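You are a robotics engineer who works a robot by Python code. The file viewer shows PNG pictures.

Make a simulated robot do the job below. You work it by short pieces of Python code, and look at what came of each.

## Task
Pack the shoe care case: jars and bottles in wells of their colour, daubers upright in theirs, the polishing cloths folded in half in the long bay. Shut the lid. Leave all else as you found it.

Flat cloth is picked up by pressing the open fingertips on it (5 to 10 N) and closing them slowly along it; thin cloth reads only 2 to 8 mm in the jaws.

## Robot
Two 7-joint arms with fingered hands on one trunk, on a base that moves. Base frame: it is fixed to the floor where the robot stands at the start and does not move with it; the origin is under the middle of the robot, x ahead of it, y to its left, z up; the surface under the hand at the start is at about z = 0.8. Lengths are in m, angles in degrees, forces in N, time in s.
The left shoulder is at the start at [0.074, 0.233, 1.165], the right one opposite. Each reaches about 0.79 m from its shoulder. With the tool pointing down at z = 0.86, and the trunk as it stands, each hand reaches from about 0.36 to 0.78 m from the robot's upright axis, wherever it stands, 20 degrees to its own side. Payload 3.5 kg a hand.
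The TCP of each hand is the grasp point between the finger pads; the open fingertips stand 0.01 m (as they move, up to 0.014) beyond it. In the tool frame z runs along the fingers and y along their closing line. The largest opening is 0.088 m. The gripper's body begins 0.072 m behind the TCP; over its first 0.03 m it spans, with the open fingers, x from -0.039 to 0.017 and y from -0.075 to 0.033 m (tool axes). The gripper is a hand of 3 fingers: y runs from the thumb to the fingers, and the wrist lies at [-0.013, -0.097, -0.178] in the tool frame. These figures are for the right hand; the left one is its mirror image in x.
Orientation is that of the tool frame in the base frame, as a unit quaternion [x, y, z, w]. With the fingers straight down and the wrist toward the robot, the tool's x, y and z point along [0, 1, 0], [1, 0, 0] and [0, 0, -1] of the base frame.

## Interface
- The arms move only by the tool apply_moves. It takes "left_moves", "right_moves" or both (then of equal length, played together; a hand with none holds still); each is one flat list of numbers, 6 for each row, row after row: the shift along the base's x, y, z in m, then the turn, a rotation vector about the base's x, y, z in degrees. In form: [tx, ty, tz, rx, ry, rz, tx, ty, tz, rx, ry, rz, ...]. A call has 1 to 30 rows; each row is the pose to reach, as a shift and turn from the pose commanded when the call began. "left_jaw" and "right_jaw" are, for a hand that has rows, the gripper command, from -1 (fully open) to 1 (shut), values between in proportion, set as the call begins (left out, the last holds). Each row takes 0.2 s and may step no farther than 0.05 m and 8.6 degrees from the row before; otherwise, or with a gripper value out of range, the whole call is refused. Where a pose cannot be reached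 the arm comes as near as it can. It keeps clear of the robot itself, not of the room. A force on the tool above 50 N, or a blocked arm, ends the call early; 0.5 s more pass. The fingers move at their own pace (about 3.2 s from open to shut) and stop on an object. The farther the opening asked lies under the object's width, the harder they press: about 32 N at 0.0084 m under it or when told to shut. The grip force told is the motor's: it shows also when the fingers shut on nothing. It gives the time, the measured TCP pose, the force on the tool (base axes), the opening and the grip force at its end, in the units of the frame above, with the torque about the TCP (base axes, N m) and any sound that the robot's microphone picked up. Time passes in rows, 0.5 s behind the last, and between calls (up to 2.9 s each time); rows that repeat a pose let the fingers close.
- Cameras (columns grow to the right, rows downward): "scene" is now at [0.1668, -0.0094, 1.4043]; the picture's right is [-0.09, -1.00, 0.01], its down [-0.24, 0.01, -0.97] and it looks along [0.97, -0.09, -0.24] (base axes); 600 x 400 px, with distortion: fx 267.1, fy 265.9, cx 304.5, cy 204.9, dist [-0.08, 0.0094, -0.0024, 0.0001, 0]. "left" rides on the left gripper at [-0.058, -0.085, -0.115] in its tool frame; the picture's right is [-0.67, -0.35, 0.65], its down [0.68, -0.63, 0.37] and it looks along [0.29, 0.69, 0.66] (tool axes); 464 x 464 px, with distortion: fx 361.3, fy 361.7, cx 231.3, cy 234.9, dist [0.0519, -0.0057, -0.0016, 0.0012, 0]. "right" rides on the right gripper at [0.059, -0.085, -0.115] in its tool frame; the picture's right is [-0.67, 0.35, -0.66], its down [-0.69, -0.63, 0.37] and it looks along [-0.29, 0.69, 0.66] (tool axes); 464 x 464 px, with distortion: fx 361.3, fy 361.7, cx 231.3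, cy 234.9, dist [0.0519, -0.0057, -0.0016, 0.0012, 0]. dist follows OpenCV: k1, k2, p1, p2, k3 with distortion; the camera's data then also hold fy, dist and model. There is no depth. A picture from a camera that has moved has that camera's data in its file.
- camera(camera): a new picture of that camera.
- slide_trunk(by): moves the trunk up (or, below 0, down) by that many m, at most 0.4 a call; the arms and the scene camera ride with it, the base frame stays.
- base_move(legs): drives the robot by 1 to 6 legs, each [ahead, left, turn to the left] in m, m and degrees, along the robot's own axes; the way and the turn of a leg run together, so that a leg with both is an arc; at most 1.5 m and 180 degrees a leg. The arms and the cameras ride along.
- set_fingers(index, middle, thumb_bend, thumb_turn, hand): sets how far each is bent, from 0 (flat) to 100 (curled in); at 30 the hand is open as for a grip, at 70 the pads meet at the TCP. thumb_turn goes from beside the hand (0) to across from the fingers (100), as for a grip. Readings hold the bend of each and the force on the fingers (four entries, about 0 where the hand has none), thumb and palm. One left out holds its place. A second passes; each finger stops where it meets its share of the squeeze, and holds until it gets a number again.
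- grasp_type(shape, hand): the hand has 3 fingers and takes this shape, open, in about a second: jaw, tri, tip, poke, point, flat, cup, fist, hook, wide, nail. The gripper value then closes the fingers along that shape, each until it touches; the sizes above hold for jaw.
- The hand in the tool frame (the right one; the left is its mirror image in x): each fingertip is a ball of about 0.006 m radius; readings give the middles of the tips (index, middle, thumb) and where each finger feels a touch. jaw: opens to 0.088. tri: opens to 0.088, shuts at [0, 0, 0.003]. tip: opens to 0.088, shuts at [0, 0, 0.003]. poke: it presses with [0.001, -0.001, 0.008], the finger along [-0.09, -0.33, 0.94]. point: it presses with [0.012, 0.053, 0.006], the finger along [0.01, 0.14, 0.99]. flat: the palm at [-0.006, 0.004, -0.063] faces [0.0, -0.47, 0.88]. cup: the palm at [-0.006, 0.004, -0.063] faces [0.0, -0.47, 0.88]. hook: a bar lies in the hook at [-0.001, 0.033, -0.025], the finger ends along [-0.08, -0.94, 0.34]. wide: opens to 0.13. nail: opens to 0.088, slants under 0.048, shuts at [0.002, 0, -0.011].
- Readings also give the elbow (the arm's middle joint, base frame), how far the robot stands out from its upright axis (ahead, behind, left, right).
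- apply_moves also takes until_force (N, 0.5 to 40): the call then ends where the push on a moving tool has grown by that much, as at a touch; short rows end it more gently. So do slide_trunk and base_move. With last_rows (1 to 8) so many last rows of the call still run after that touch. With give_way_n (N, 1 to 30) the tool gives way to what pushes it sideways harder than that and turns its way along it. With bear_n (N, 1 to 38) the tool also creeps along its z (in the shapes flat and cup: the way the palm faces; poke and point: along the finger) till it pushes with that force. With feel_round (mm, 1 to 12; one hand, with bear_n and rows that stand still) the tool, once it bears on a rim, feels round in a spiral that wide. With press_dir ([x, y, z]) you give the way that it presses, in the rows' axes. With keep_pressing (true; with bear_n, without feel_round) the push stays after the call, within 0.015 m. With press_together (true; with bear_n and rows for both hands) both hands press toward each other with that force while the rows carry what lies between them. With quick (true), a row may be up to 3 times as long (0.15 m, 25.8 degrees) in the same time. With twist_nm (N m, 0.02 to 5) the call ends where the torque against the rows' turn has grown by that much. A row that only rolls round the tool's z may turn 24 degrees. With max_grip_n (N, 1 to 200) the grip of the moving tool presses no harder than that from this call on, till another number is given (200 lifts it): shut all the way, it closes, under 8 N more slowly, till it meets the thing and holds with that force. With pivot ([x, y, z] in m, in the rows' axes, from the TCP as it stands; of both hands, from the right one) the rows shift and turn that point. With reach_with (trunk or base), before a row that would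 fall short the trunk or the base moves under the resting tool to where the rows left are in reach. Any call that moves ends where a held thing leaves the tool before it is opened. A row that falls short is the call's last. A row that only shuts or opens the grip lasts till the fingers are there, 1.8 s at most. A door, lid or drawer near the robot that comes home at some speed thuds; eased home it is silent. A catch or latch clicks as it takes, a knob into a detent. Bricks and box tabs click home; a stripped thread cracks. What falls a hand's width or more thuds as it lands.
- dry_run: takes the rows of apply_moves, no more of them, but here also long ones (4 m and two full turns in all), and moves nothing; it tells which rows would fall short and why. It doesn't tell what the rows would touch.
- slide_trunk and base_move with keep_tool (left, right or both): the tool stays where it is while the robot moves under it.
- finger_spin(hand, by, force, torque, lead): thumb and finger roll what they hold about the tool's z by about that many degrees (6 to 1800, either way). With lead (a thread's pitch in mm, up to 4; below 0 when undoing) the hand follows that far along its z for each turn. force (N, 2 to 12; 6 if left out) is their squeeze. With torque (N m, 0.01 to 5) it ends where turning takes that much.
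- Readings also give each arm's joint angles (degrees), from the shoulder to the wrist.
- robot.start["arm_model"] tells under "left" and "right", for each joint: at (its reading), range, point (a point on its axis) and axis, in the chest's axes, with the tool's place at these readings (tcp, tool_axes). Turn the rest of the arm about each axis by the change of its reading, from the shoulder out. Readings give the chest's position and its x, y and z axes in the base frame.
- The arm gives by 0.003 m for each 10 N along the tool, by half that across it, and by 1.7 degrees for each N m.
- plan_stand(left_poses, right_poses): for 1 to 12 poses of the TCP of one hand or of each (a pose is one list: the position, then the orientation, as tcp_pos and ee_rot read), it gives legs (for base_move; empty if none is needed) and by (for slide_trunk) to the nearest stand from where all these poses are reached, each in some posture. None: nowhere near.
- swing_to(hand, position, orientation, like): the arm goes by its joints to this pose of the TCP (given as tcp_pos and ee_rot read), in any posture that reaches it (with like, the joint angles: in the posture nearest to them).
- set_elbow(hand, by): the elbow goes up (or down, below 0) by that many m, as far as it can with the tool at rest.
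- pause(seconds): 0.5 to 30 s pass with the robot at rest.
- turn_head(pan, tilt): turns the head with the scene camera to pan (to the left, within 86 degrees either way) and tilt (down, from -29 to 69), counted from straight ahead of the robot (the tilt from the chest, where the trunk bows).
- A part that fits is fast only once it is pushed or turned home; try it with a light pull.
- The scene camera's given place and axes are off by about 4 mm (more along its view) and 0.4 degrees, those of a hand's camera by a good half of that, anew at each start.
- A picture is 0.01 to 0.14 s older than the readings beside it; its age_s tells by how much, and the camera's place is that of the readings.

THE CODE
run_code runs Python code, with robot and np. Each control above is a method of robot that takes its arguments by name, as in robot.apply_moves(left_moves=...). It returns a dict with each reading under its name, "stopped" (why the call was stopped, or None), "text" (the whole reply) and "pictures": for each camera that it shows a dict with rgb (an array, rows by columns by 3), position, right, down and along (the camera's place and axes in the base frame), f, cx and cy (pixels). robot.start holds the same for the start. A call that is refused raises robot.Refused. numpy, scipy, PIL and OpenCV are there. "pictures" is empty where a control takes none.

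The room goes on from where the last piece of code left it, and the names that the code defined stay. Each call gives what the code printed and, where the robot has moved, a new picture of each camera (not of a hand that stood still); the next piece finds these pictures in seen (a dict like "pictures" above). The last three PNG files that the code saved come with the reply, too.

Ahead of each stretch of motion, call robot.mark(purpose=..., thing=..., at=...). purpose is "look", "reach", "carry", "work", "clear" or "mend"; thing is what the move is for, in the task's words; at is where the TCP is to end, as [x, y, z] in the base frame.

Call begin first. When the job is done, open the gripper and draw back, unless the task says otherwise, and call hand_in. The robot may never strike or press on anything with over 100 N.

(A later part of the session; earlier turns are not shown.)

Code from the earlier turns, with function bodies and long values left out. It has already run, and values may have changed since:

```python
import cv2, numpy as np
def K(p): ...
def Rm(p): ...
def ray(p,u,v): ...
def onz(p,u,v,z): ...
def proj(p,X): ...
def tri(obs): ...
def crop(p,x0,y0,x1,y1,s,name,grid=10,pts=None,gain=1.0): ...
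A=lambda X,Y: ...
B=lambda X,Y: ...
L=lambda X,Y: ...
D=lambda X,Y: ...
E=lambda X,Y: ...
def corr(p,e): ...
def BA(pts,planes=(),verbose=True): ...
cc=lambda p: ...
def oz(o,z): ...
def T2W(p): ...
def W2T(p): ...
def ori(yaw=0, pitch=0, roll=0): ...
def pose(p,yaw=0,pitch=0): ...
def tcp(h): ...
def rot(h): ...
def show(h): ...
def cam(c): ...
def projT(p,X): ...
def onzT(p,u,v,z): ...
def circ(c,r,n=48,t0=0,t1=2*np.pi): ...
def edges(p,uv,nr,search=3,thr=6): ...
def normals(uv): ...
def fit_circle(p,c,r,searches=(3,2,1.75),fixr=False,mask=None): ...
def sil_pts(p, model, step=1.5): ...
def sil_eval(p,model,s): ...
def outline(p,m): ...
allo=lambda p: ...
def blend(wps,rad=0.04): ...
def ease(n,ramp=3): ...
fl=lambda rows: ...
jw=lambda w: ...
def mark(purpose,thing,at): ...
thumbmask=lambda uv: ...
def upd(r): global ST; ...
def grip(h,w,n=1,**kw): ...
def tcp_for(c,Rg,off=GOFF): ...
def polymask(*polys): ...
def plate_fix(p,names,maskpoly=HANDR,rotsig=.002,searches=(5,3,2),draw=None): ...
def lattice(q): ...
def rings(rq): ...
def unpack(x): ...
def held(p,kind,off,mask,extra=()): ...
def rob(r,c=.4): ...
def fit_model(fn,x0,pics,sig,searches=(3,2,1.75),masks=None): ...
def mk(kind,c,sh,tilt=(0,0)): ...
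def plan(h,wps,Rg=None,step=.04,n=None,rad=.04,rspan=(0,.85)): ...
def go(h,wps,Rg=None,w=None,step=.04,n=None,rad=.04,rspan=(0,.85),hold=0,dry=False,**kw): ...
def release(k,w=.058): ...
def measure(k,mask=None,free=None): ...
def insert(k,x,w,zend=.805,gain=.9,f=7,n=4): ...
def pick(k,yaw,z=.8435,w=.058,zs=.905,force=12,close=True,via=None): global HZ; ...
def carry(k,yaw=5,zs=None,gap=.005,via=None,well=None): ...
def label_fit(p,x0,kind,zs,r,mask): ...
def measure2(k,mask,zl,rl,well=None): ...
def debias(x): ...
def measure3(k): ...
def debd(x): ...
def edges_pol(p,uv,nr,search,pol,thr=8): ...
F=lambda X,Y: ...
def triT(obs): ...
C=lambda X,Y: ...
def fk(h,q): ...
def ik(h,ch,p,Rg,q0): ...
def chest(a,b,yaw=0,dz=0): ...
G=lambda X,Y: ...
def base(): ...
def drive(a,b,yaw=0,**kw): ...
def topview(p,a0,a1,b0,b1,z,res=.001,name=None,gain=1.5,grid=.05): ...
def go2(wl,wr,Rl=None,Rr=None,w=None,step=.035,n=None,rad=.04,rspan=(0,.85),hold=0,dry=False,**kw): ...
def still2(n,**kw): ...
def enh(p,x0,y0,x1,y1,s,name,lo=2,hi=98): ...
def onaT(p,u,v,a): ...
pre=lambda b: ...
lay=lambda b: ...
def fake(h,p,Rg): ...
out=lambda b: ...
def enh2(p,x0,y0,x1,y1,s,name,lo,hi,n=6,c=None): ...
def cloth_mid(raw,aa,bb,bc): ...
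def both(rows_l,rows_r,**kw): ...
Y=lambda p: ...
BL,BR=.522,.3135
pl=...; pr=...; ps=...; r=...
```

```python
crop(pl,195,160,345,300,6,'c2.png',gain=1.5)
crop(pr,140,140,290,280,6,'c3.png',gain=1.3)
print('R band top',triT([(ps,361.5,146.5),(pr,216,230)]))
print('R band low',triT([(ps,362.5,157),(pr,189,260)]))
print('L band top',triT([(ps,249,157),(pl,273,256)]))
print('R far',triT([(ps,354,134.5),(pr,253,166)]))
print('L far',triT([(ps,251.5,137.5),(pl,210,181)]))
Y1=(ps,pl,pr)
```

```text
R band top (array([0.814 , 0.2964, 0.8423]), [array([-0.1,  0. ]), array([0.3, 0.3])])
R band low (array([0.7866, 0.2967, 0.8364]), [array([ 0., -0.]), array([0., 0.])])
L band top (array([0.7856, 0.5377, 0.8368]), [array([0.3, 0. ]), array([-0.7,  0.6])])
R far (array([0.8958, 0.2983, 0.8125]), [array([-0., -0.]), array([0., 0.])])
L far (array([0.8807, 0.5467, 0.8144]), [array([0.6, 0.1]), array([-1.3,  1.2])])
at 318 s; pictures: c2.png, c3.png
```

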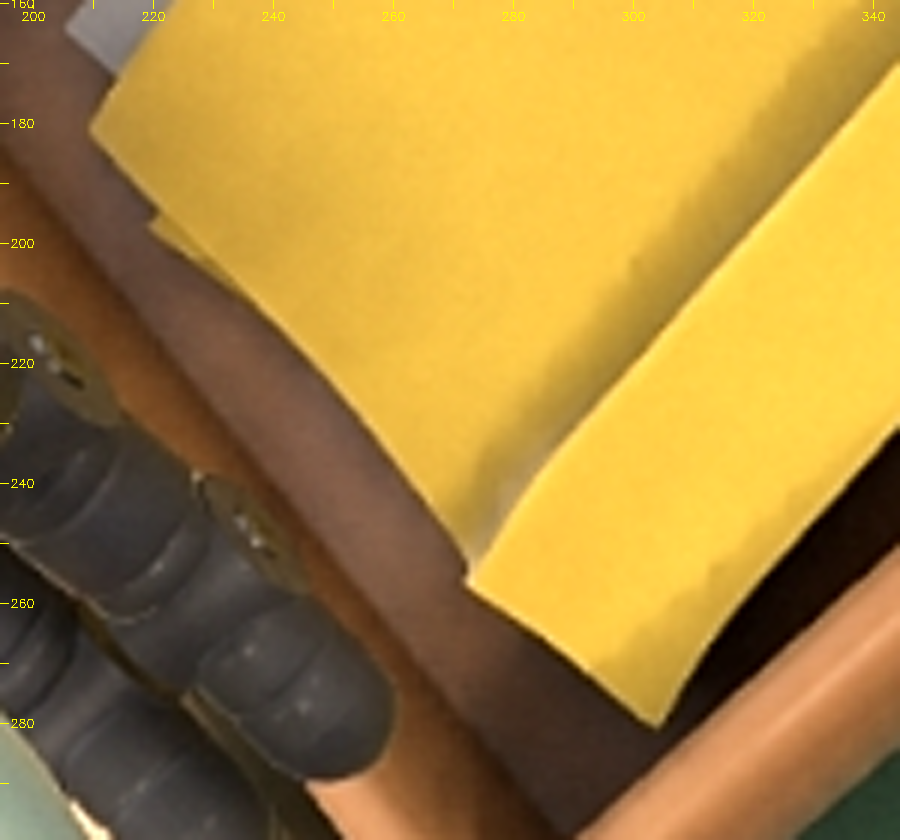

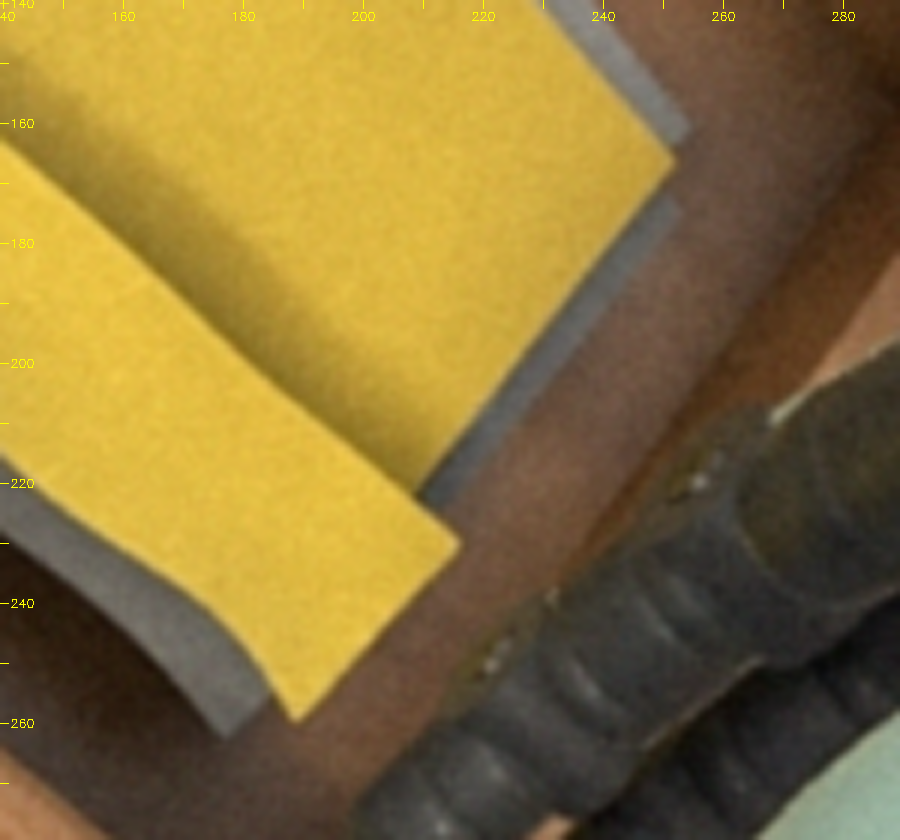

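```python
mark('reach','pink polishing cloth',[.569,-.262,.8135])
r=drive(.07,-.156)
print(r['stopped'])
ps=cam('scene');pl=cam('left');pr=cam('right')
raw,aa,bb=topview(ps,.38,.76,-.36,.05,.802,res=.0005,name='tp.png',grid=.05)
print(cloth_mid(raw,aa,bb,-.156))
```

```text
base (array([ 0.0708, -0.1577]), np.float64(-0.1247191460724828)) [0.0096, -0.1726, -21.2]
left T [ 0.6976 -0.0474  0.9244] rv [-0.2 20.2  0.2] F [-0.8 -1.  -1.5] w 0.0152 g 0.1 ff [0.0, 0.1, 0.0, 0.0, 0.1, 0.0] q [111.1, 49.9, -77.9, 78.7, 118.5, -98.9, 84.3] elb [0.4692 0.1758 1.111 ] t 321.4
right T [ 0.6965 -0.2822  0.9258] rv [ 0.2 20.  -0. ] F [-0.8  0.3  0.3] w 0.0152 g 0.0 ff [0.1, 0.0, 0.1, 0.1, 0.0, 0.1] q [117.1, 52.8, -88.6, 80.2, -111.9, 90.4, -153.9] elb [ 0.4577 -0.5002  1.137 ] t 321.4
None
[[0.4435 0.6945 0.569 ]
 [0.441  0.6935 0.5673]] -0.03000000000000007 -0.2825000000000003
(np.float64(0.569000000000021), np.float64(0.5672500000000212), np.float64(-0.03000000000000007), np.float64(-0.2825000000000003))
at 321 s; pictures: scene, right, left, tp.png
```

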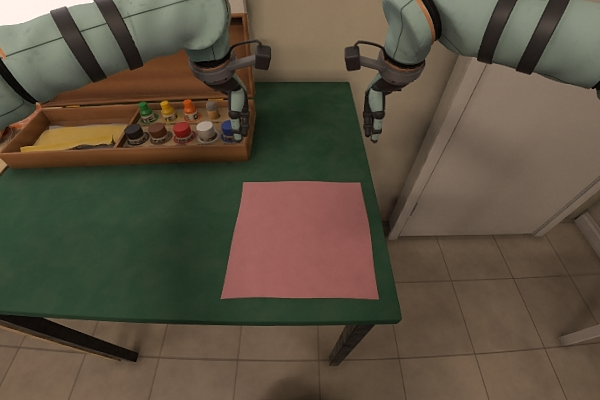

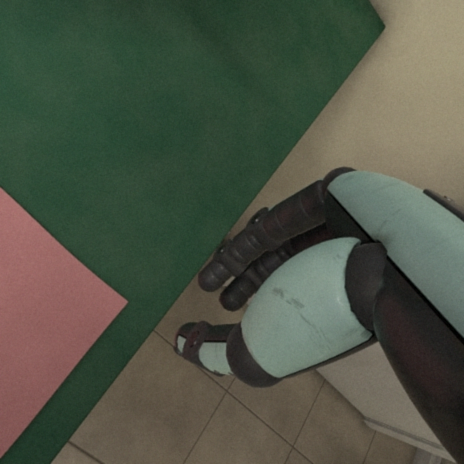

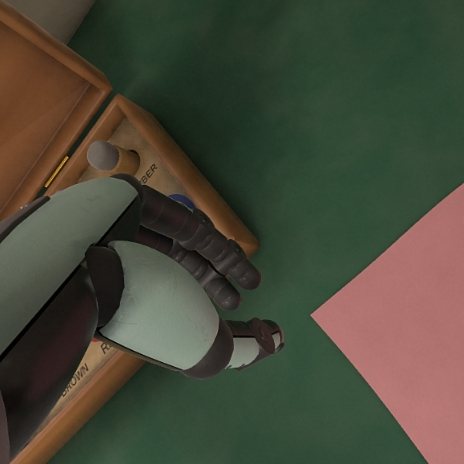

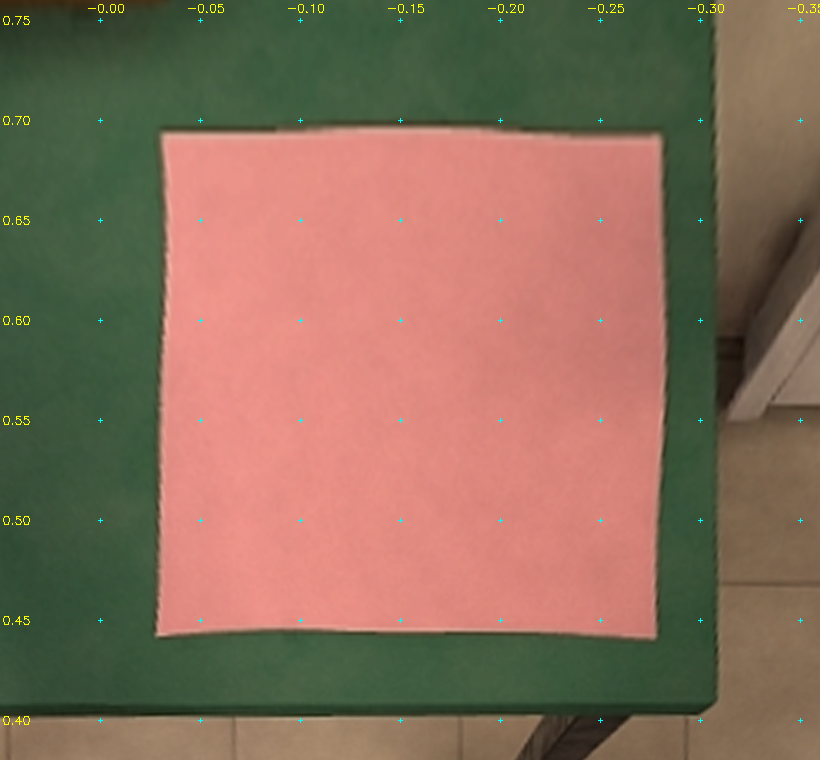

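```python
print(onzT(pr,127,302,.802),onzT(pl,311,315,.802))
print(triT([(ps,360.5,183),(pr,127,302)]),triT([(ps,243.5,182),(pl,311,315)]))
PL=np.array([.569,-.052,.8135]);PR=np.array([.5675,-.261,.8135])
wl=[[.60,-.052,.895],[PL[0],PL[1],.86],PL];wr=[[.60,-.261,.895],[PR[0],PR[1],.86],PR]
print(go2(wl,wr,ori(0,.2),ori(0,-.1),step=.025,rad=.03,rspan=(0,.7),dry=True))
# lay pose relative to base (0.122,0.42): offsets
c,hd=base()
for ba in (.122,.14):
  for pit in (0,8,15):
    d=np.array([c[0]-ba,c[1]-.42,0])
    print(ba,pit,go2([np.array([.89,.522,.845])+d],[np.array([.895,.3135,.845])+d],ori(0,pit),ori(0,pit),step=.03,dry=True)[:160].replace('\n',' | '))
```

```text
[ 0.6914 -0.2797  0.802 ] [ 0.6927 -0.0319  0.802 ]
(array([ 0.6916, -0.2813,  0.7996]), [array([-0.5,  0. ]), array([1.1, 1.1])]) (array([ 0.6927, -0.0321,  0.8019]), [array([-0.1, -0. ]), array([ 0.3, -0.2])])
every row is in reach
left fingertips at the last pose, as now bent (base frame): [[0.524, -0.263, 0.81], [0.529, -0.25, 0.81], [0.499, -0.248, 0.81]]
right fingertips at the last pose, as now bent (base frame): [[0.45, -0.448, 0.809], [0.445, -0.462, 0.81], [0.421, -0.443, 0.81]]
0.122 0 every row is in reach | left fingertips at the last pose, as now bent (base frame): [[0.774, -0.363, 0.842], [0.779, -0.35, 0.842], [0.75, -0.348, 0.842]] | right f
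0.122 8 every row is in reach | left fingertips at the last pose, as now bent (base frame): [[0.774, -0.363, 0.844], [0.779, -0.35, 0.844], [0.75, -0.349, 0.84]] | right fi
0.122 15 every row is in reach | left fingertips at the last pose, as now bent (base frame): [[0.774, -0.363, 0.845], [0.779, -0.35, 0.845], [0.751, -0.349, 0.838]] | right 
0.14 0 every row is in reach | left fingertips at the last pose, as now bent (base frame): [[0.757, -0.357, 0.842], [0.762, -0.344, 0.842], [0.733, -0.342, 0.842]] | right
0.14 8 every row is in reach | left fingertips at the last pose, as now bent (base frame): [[0.758, -0.357, 0.844], [0.763, -0.344, 0.844], [0.733, -0.342, 0.84]] | right 
0.14 15 every row is in reach | left fingertips at the last pose, as now bent (base frame): [[0.758, -0.357, 0.845], [0.763, -0.344, 0.845], [0.734, -0.343, 0.838]] | right
at 321 s; pictures: scene
```

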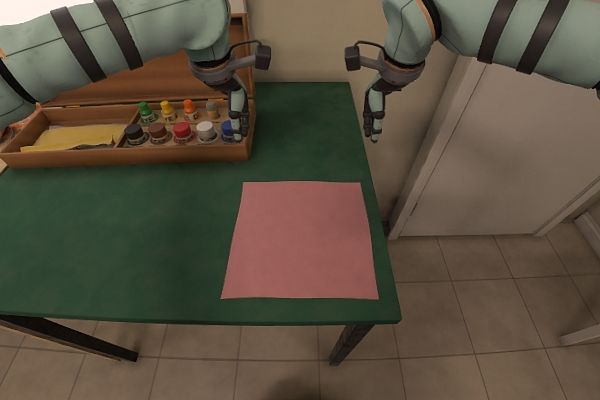

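```python
PL=np.array([.568,-.052,.8135]);PR=np.array([.5665,-.261,.8135])
wl=[[.60,-.052,.895],[PL[0],PL[1],.86],PL];wr=[[.60,-.261,.895],[PR[0],PR[1],.86],PR]
mark('reach','pink polishing cloth',PR)
r=go2(wl,wr,ori(0,.2),ori(0,-.1),w=.064,step=.024,rad=.03,rspan=(0,.7),max_grip_n=200)
print(r['stopped'],r['left_fingertips'],r['right_fingertips'])
if r['stopped'] is None:
    mark('work','pinch up the pink polishing cloth',PR)
    r=still2(4,bear_n=9);print(r['stopped'])
    print(r['text'][:1500])
```

```text
left T [ 0.5671 -0.0533  0.8135] rv [ 0.1 -0.1  0.2] F [-0.2 -0.4  0. ] w 0.0651 g 0.1 ff [0.1, 0.0, 0.1, 0.0, 0.0, 0.0] q [100.3, 59.6, -87.5, 129.7, 76.4, -95.4, 129.6] elb [0.4462 0.2356 1.07  ] t 324.2
right T [ 0.566  -0.2622  0.8137] rv [ 0.2  0.  -0.2] F [-1.6 -0.1  1.3] w 0.0663 g 0.1 ff [0.0, 0.0, 0.0, 0.0, 0.2, 0.0] q [108.6, 59.1, -96.9, 129.6, -156.9, 88.3, -100.3] elb [ 0.4469 -0.5418  1.101 ] t 324.2
None [[-0.0051, 0.0369, 0.0031], [0.0089, 0.0374, 0.0032], [-0.0001, -0.0398, 0.0038]] [[0.0052, 0.0377, 0.0041], [-0.0096, 0.0381, 0.0037], [-0.0003, -0.0387, 0.003]]
left T [ 0.5671 -0.0534  0.8087] rv [ 0.2 -0.5  0.1] F [-1.   0.8  9.1] w 0.0608 g 0.1 ff [0.1, 0.0, 0.0, 0.0, 0.0, 0.0] q [99.3, 59.2, -87.8, 129.2, 74.9, -95.1, 129.6] elb [0.4475 0.235  1.065 ] t 325.5
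right T [ 0.566  -0.2617  0.8105] rv [ 0.2 -0.1 -0.2] F [-0.1 -1.7  9.3] w 0.0585 g 2.8 ff [0.1, 0.0, 0.1, 0.0, 0.0, 0.1] q [108.1, 58.7, -97.1, 129.0, -157.7, 88.1, -100.1] elb [ 0.4484 -0.5402  1.098 ] t 325.5
[[-0.0044, 0.0382, 0.0035], [0.0106, 0.0377, 0.0025], [0.0009, -0.0396, 0.0022]] [[0.0044, 0.0339, 0.0035], [-0.0099, 0.0365, 0.0034], [-0.0003, -0.0348, 0.0032]]
None
clock: 325.5
left_tcp_pos: [0.5103, -0.2531, 0.8087]
left_ee_rot: [0.824, 0.567, 0.004, 0.003]
left_ft_force: [-0.7, 1.1, 9.1]
left_mean force: [-0.03, 0.1, 5.1]
left_ft_torque: [-0.2, -0.31, -0.06]
left_gripper_width: 0.0608
left_grip_force: 0.1
left_shape: jaw
left_bend: [41.0, 41.0, 42.0, 99.0]
left_finger forces: [0.1, 0.0, 0.0, 0.0, 0.0, 0.0]
left_fingertips: [[-0.0044, 0.0382, 0.0035], [0.0106, 0.0377, 0.0025], [0.0009, -0.0396, 0.0022]]
left_joint angles: [99.3, 59.2, -87.8, 129.2, 74.9, -95.1, 129.6]
left_elbow: [0.502, 0.059, 1.065]
right_tcp_pos: [0.4346, -0.4471, 0.8105]
right_ee_rot: [0.825, 0.565, 0.002, 0.0]
right_ft_force: [-0.7, -1.6, 9.3]
right_mean force: [-0.49, -0.57, 5.61]
right_ft_torque: [-0.15, 0.15, -0.12]
right_gripper_width: 0.0585
right_grip_force: 2.8
right_shape: jaw
right_bend: [45.0, 42.0, 44.0, 99.0]
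right_finger forces: [0.1, 0.0, 0.1, 0.0, 0.0, 0.1]
right_fingertips: [[0.0044, 0.0339, 0.0035], [-0.0099, 0.0365, 0.0034], [-0.0003, -0.0348, 0.0032]]
right_joint angles: [108.1, 58.7, -97.1, 129.0, -157.7, 88.1, -100.1]
right_elbow: [0.225, -0.665, 1.098]
left joints allow a turn about the tool's z of: [170.0, -30.0]
right joints allow a turn about the tool's z of: [320.0, -60.0]
trunk travel left (down, up): [-0.125, 0.33]
robot x, y, heading: [0.0096, -0.1726, -21.2]
stands out: [0.56, 0.25, 0.46, 0.45]
chest position: [0.0641, -0.1942, 1.0385]
chest axes: [[0.8945, -0.3455, -0.2837], [0.3603, 0.9328, 0.0001], [0.2646, -0.1023, 0.9589]]
head p
at 325 s; pictures: scene, right, left
```

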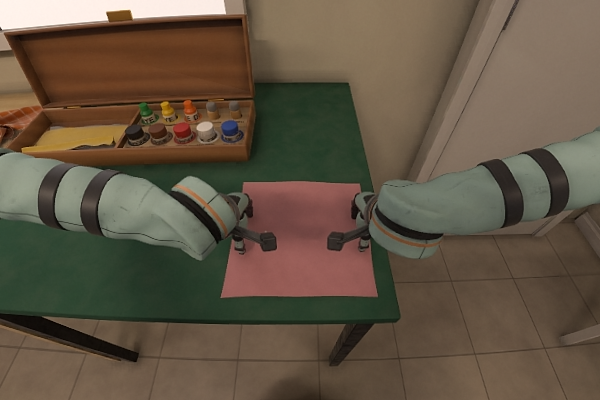

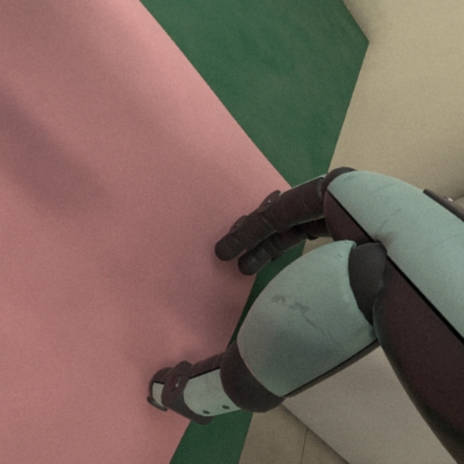

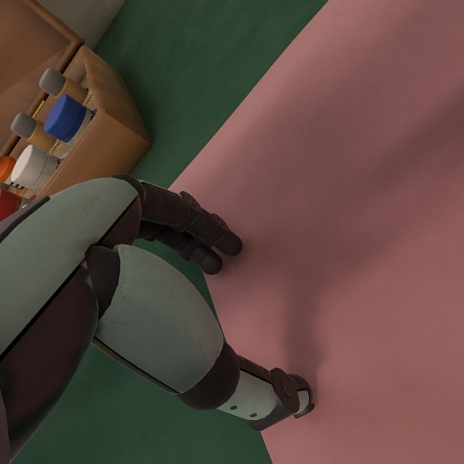

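```python
r=still2(2,bear_n=9,left_jaw=1,right_jaw=1);print(r['stopped'])
print(r['left_bend'],r['right_bend'])
ps=cam('scene')
crop(ps,200,165,400,310,5,'c1.png',gain=1.6)
```

```text
left T [ 0.5674 -0.055   0.8075] rv [-0.  -0.3 -0. ] F [ 1.2 -3.1  5.3] w 0.016 g 32.3 ff [0.0, 0.0, 0.0, 0.1, 0.0, 0.1] q [99.2, 59.1, -87.7, 129.1, 74.8, -94.9, 129.5] elb [0.4479 0.234  1.064 ] t 327.8
right T [ 0.5668 -0.2621  0.8106] rv [ 0.3 -0.4 -0.1] F [ 0.2 -0.3 11.2] w 0.0066 g 32.2 ff [0.0, 0.0, 0.0, 0.1, 0.0, 0.0] q [108.1, 58.8, -97.1, 129.2, -157.8, 88.0, -100.0] elb [ 0.4474 -0.5406  1.098 ] t 327.8
[[-0.0042, 0.0081, 0.0009], [0.0086, 0.0115, 0.0004], [-0.0013, -0.0034, -0.0016]] [[0.0067, 0.0108, 0.0032], [-0.0058, 0.007, 0.0016], [0.0039, -0.0004, -0.0013]]
None
[71.0, 69.0, 64.0, 100.0] [66.0, 70.0, 68.0, 100.0]
at 328 s; pictures: scene, right, left, c1.png
```

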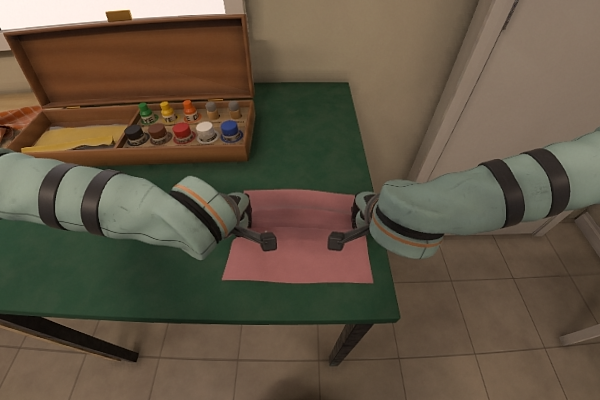

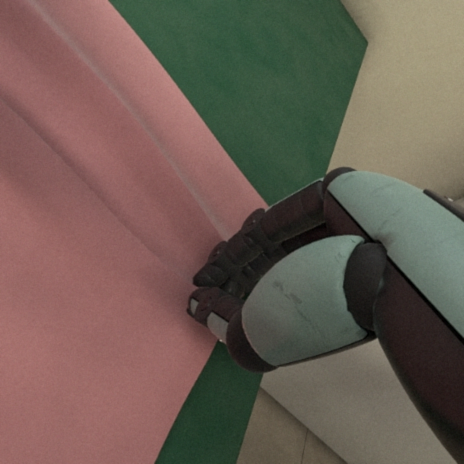

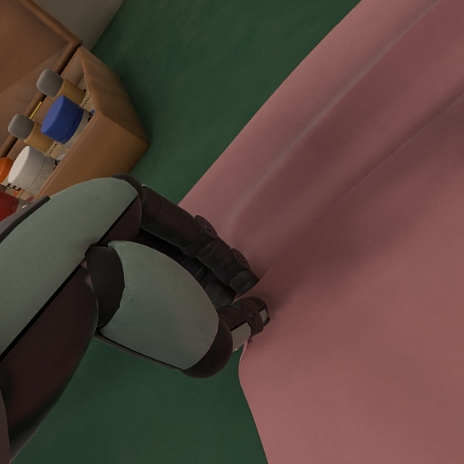

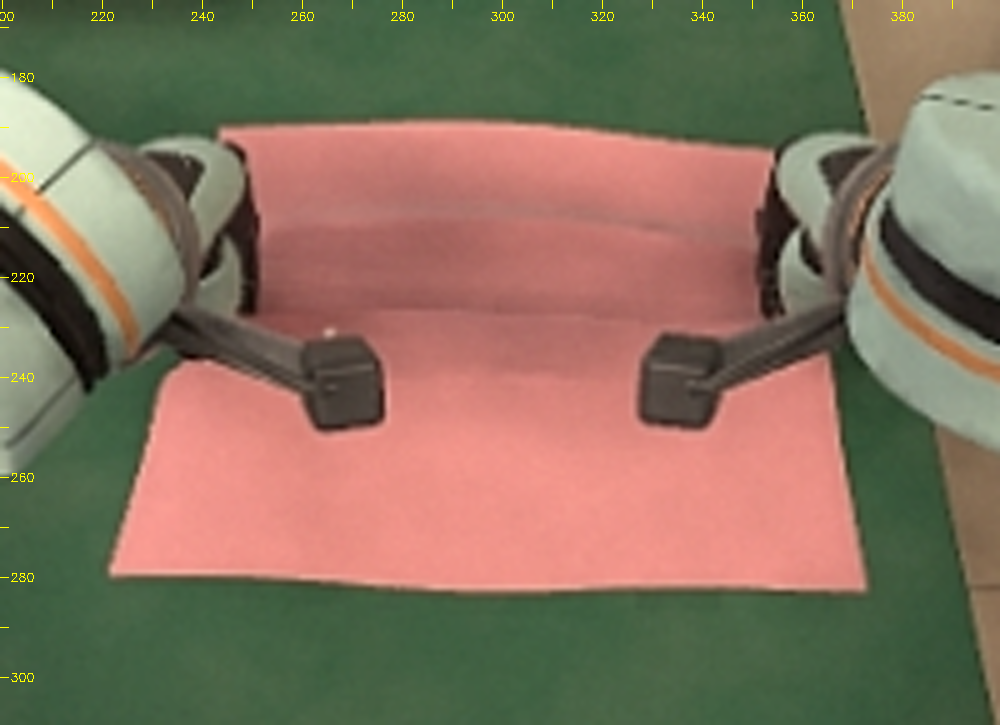

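```python
raw,aa,bb=topview(ps,.42,.72,-.32,.0,.802,res=.0004,name='tp.png',grid=.02)
pl=cam('left');pr=cam('right')
crop(pl,150,150,330,400,4,'c2.png',gain=2.0)
crop(pr,140,150,320,400,4,'c3.png',gain=1.7)
```

```text
at 328 s; pictures: tp.png, c2.png, c3.png
```

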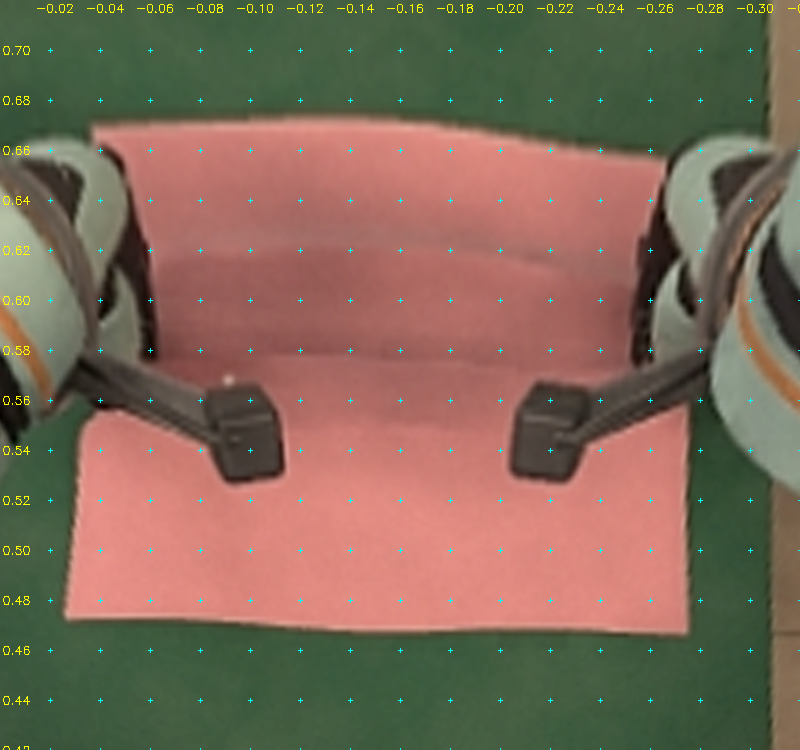

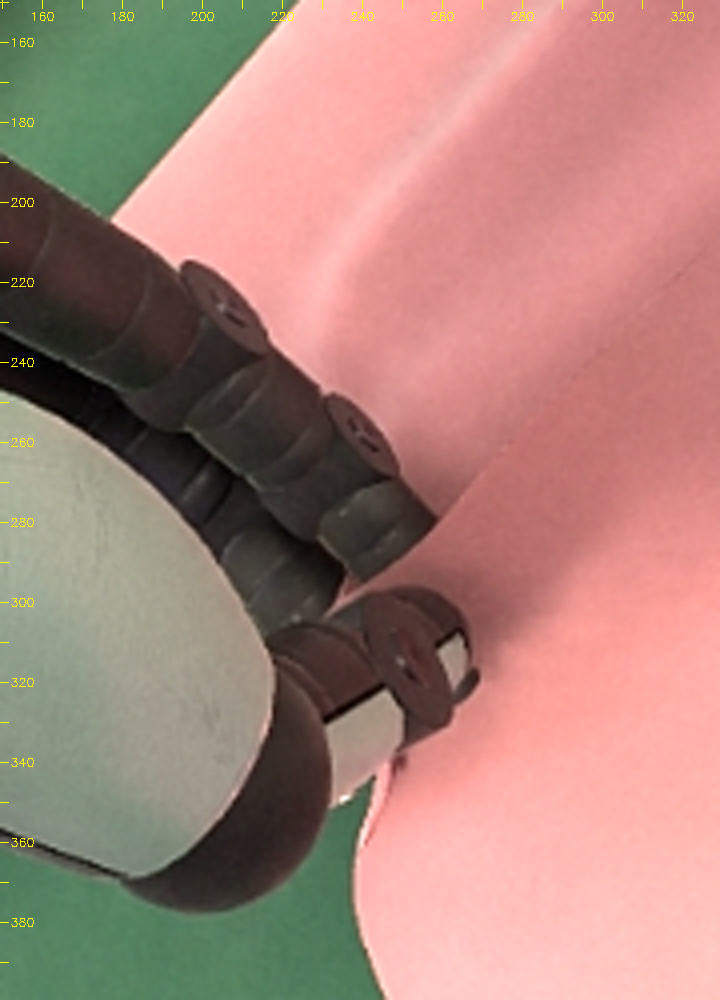

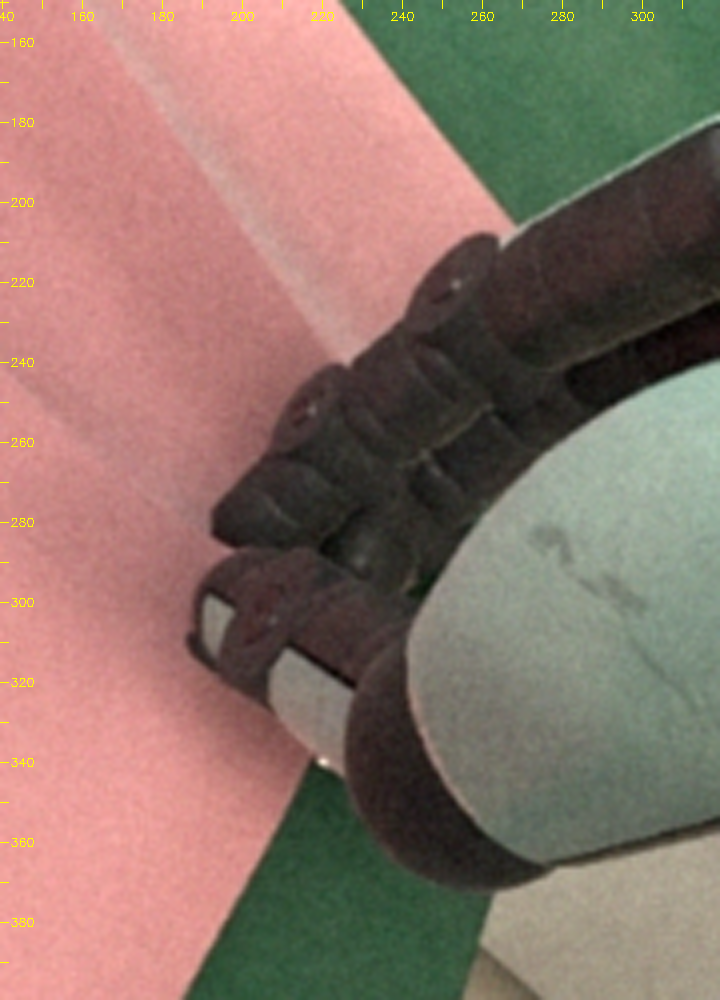

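```python
mark('carry','pink polishing cloth into the long bay',[.567,-.26,.975])
r=go2([[.5675,-.055,.86],[.5675,-.055,.975]],[[.5668,-.260,.86],[.5668,-.260,.975]],ori(0,0),ori(0,0),step=.016,max_grip_n=20)
print(r['stopped'],r['left_fingertips'],r['right_fingertips'])
ps=cam('scene');pl=cam('left');pr=cam('right')
crop(ps,190,100,420,290,5,'c1.png',gain=1.6)
```

```text
left T [ 0.568  -0.0527  0.973 ] rv [ 0.1 -0.1  0.2] F [-0.2  0.2  0. ] w 0.0012 g 20.2 ff [0.0, 0.0, 0.0, 0.0, 0.0, 0.1] q [120.3, 67.1, -78.4, 126.7, 106.9, -101.0, 120.0] elb [0.4149 0.2418 1.164 ] t 331.2
right T [ 0.5661 -0.2599  0.9706] rv [-0.2  0.5 -0.1] F [-2.  -0.  -1.2] w 0.0012 g 20.0 ff [0.0, 0.0, 0.1, 0.1, 0.0, 0.0] q [126.8, 66.6, -86.2, 126.3, -131.0, 94.9, -118.4] elb [ 0.4077 -0.5515  1.185 ] t 331.2
None [[-0.0056, 0.0037, 0.0047], [0.0086, 0.0047, 0.0019], [-0.0018, -0.0056, 0.0001]] [[0.0026, 0.0098, 0.0038], [-0.0082, 0.0058, 0.0033], [0.0027, -0.0025, 0.001]]
at 332 s; pictures: scene, right, left, c1.png
```

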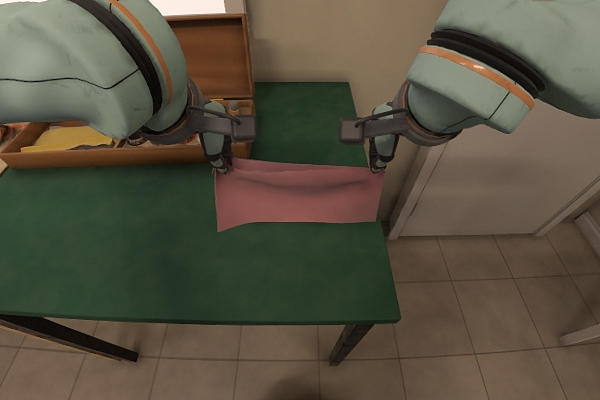

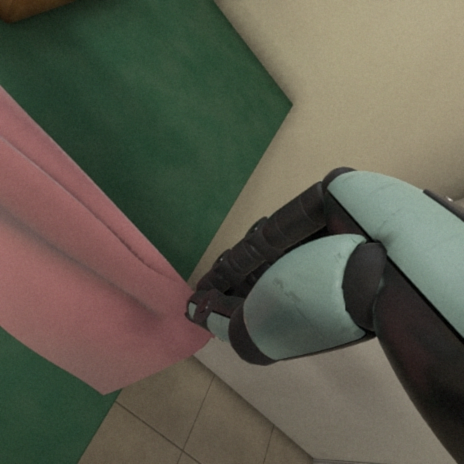

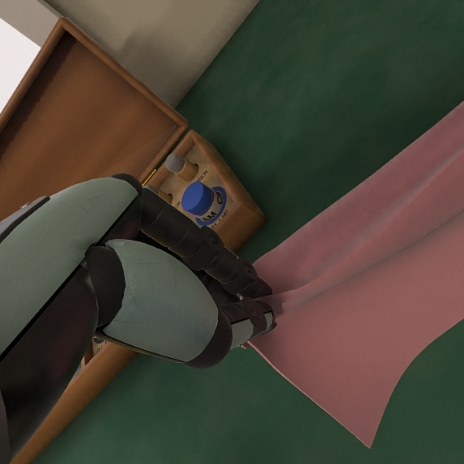

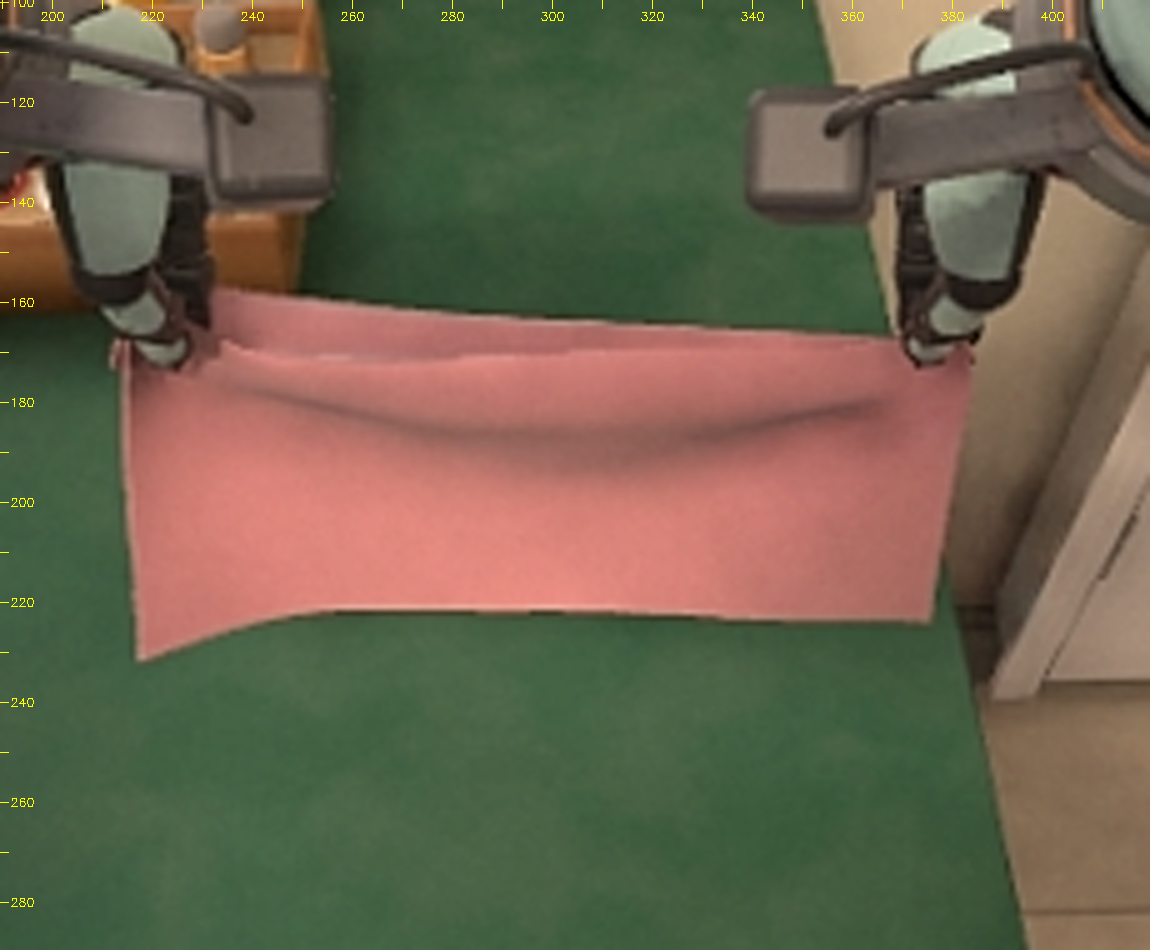

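```python
print(triT([(ps,217,232),(pl,369,448)]),triT([(ps,376,224),(pr,104,393)]))
crop(pl,220,100,464,464,3,'c2.png',gain=2.0,grid=20)
crop(pr,0,70,240,420,3,'c3.png',gain=1.8,grid=20)
P1=(ps,pl,pr)
```

```text
(array([ 0.518 , -0.0307,  0.878 ]), [array([0.6, 0.1]), array([-1.4,  0.8])]) (array([ 0.5473, -0.2798,  0.8555]), [array([-0.4,  0.1]), array([1.1, 0.6])])
at 332 s; pictures: c2.png, c3.png
```

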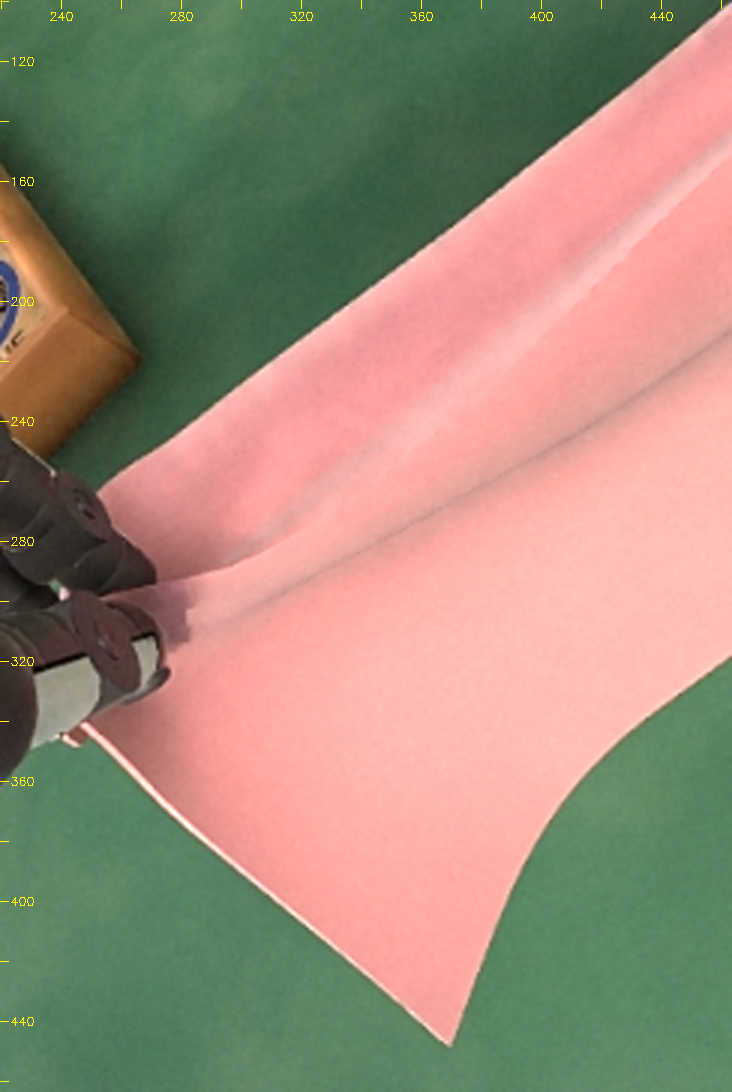

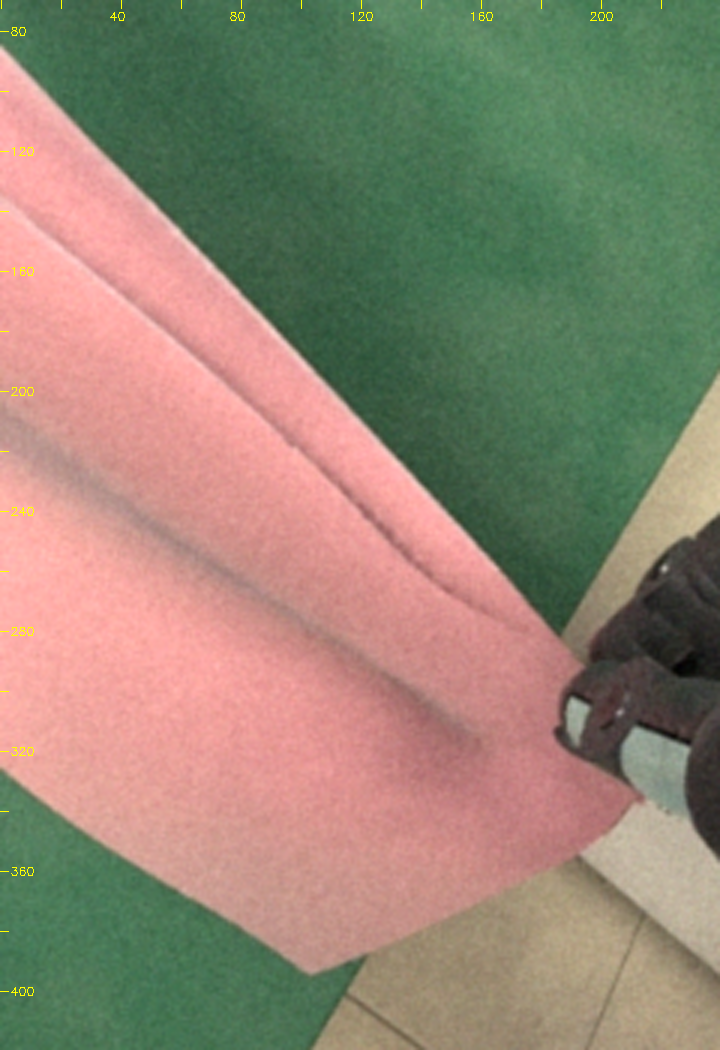

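```python
mark('carry','pink polishing cloth into the long bay',[.892,.312,.845])
r=drive(.125,.414)
print(r['stopped'])
ps=cam('scene');pl=cam('left');pr=cam('right')
crop(ps,190,90,420,260,5,'c1.png',gain=1.6)
```

```text
base (array([0.1263, 0.421 ]), np.float64(0.029538115554760935)) [0.2688, 0.3478, -20.7]
left T [0.6225 0.5271 0.9724] rv [ 0.1 -0.1  0.3] F [-0.3 -0.6  0.7] w 0.0012 g 20.0 ff [0.0, 0.1, 0.0, 0.0, 0.0, 0.1] q [120.2, 67.1, -78.4, 126.8, 106.8, -100.9, 120.1] elb [0.4691 0.8206 1.164 ] t 335.6
right T [0.6213 0.3202 0.9703] rv [-0.3  0.5 -0. ] F [-1.4  0.  -0.3] w 0.0012 g 20.4 ff [0.0, 0.0, 0.0, 0.0, 0.0, 0.1] q [126.7, 66.5, -86.2, 126.3, -131.1, 94.9, -118.4] elb [0.4637 0.0281 1.185 ] t 335.6
None
at 336 s; pictures: scene, right, left, c1.png
```

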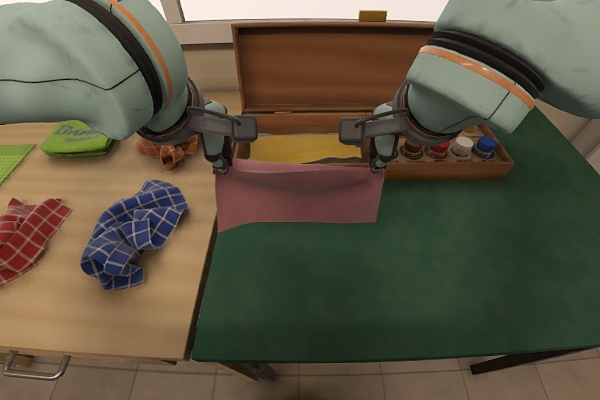

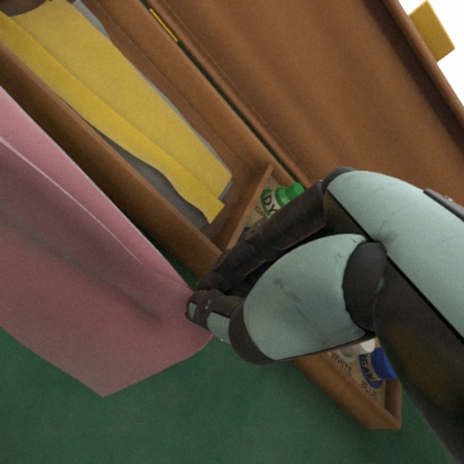

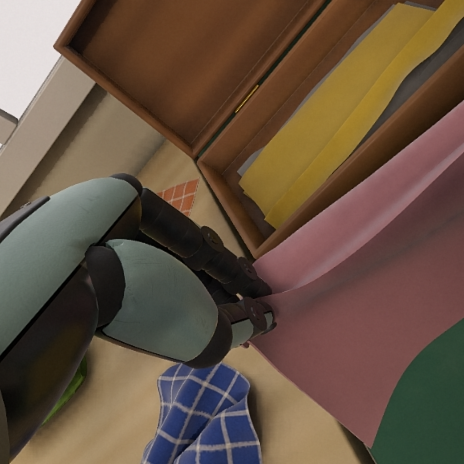

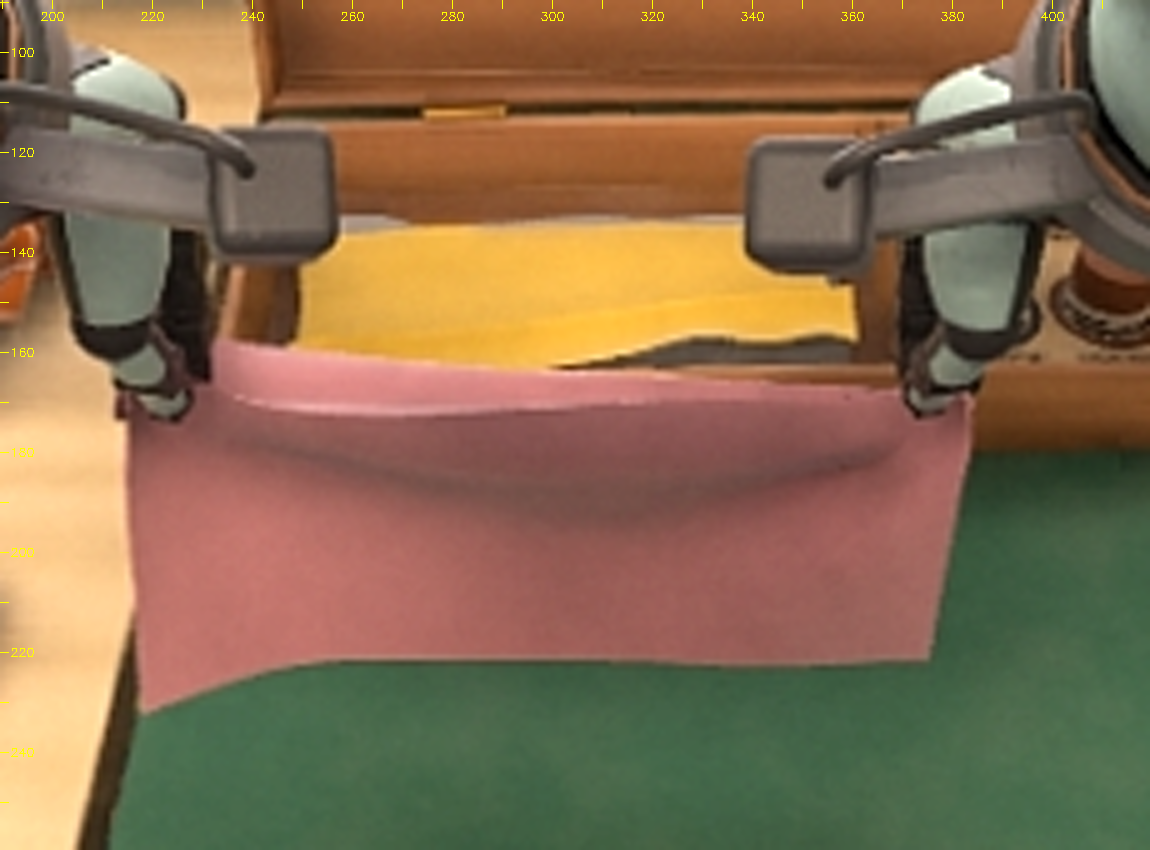

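```python
BL,BR=.520,.313
pth=[(.72,.964),(.79,.942),(.838,.912),(.872,.877),(.889,.845)]
wl=[[a,BL,z] for a,z in pth]; wr=[[a+.006,BR,z-.001] for a,z in pth]
t=go2(wl,wr,ori(0,2),ori(0,2),step=.016,rad=.025,dry=True);print(t[:120])
if 'every row' in t:
    mark('carry','pink polishing cloth into the long bay',wr[-1])
    r=go2(wl,wr,ori(0,2),ori(0,2),step=.016,rad=.025)
    print(r['stopped'])
    ps=cam('scene');pl=cam('left');pr=cam('right')
    topview(pr,.73,.97,.25,.46,.825,res=.0003,name='tr.png',grid=.02);topview(pl,.73,.97,.37,.58,.825,res=.0003,name='tl.png',grid=.02,gain=1.9)
    crop(ps,215,70,395,195,6,'c1.png',gain=1.7)
```

```text
every row is in reach
left fingertips at the last pose, as now bent (base frame): [[1.018, 0.159, 0.841], [1.024, 0.173,
left T [0.8894 0.5188 0.8447] rv [-0.  -2.1  0.1] F [-0.1 -0.7 -0.2] w 0.0012 g 20.0 ff [0.0, 0.0, 0.0, 0.0, 0.0, 0.1] q [100.4, 34.4, -74.5, 54.1, 80.4, -69.4, 68.7] elb [0.545  0.6955 1.036 ] t 341.6
right T [0.8947 0.3125 0.8435] rv [-0.1 -1.9 -0. ] F [-0.8  1.6  1.2] w 0.0012 g 20.6 ff [0.0, 0.1, 0.0, 0.0, 0.0, 0.1] q [105.5, 35.4, -87.3, 52.2, -124.7, 61.8, -146.7] elb [0.5455 0.1473 1.059 ] t 341.6
None
at 342 s; pictures: scene, right, left, tr.png, tl.png, c1.png
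```

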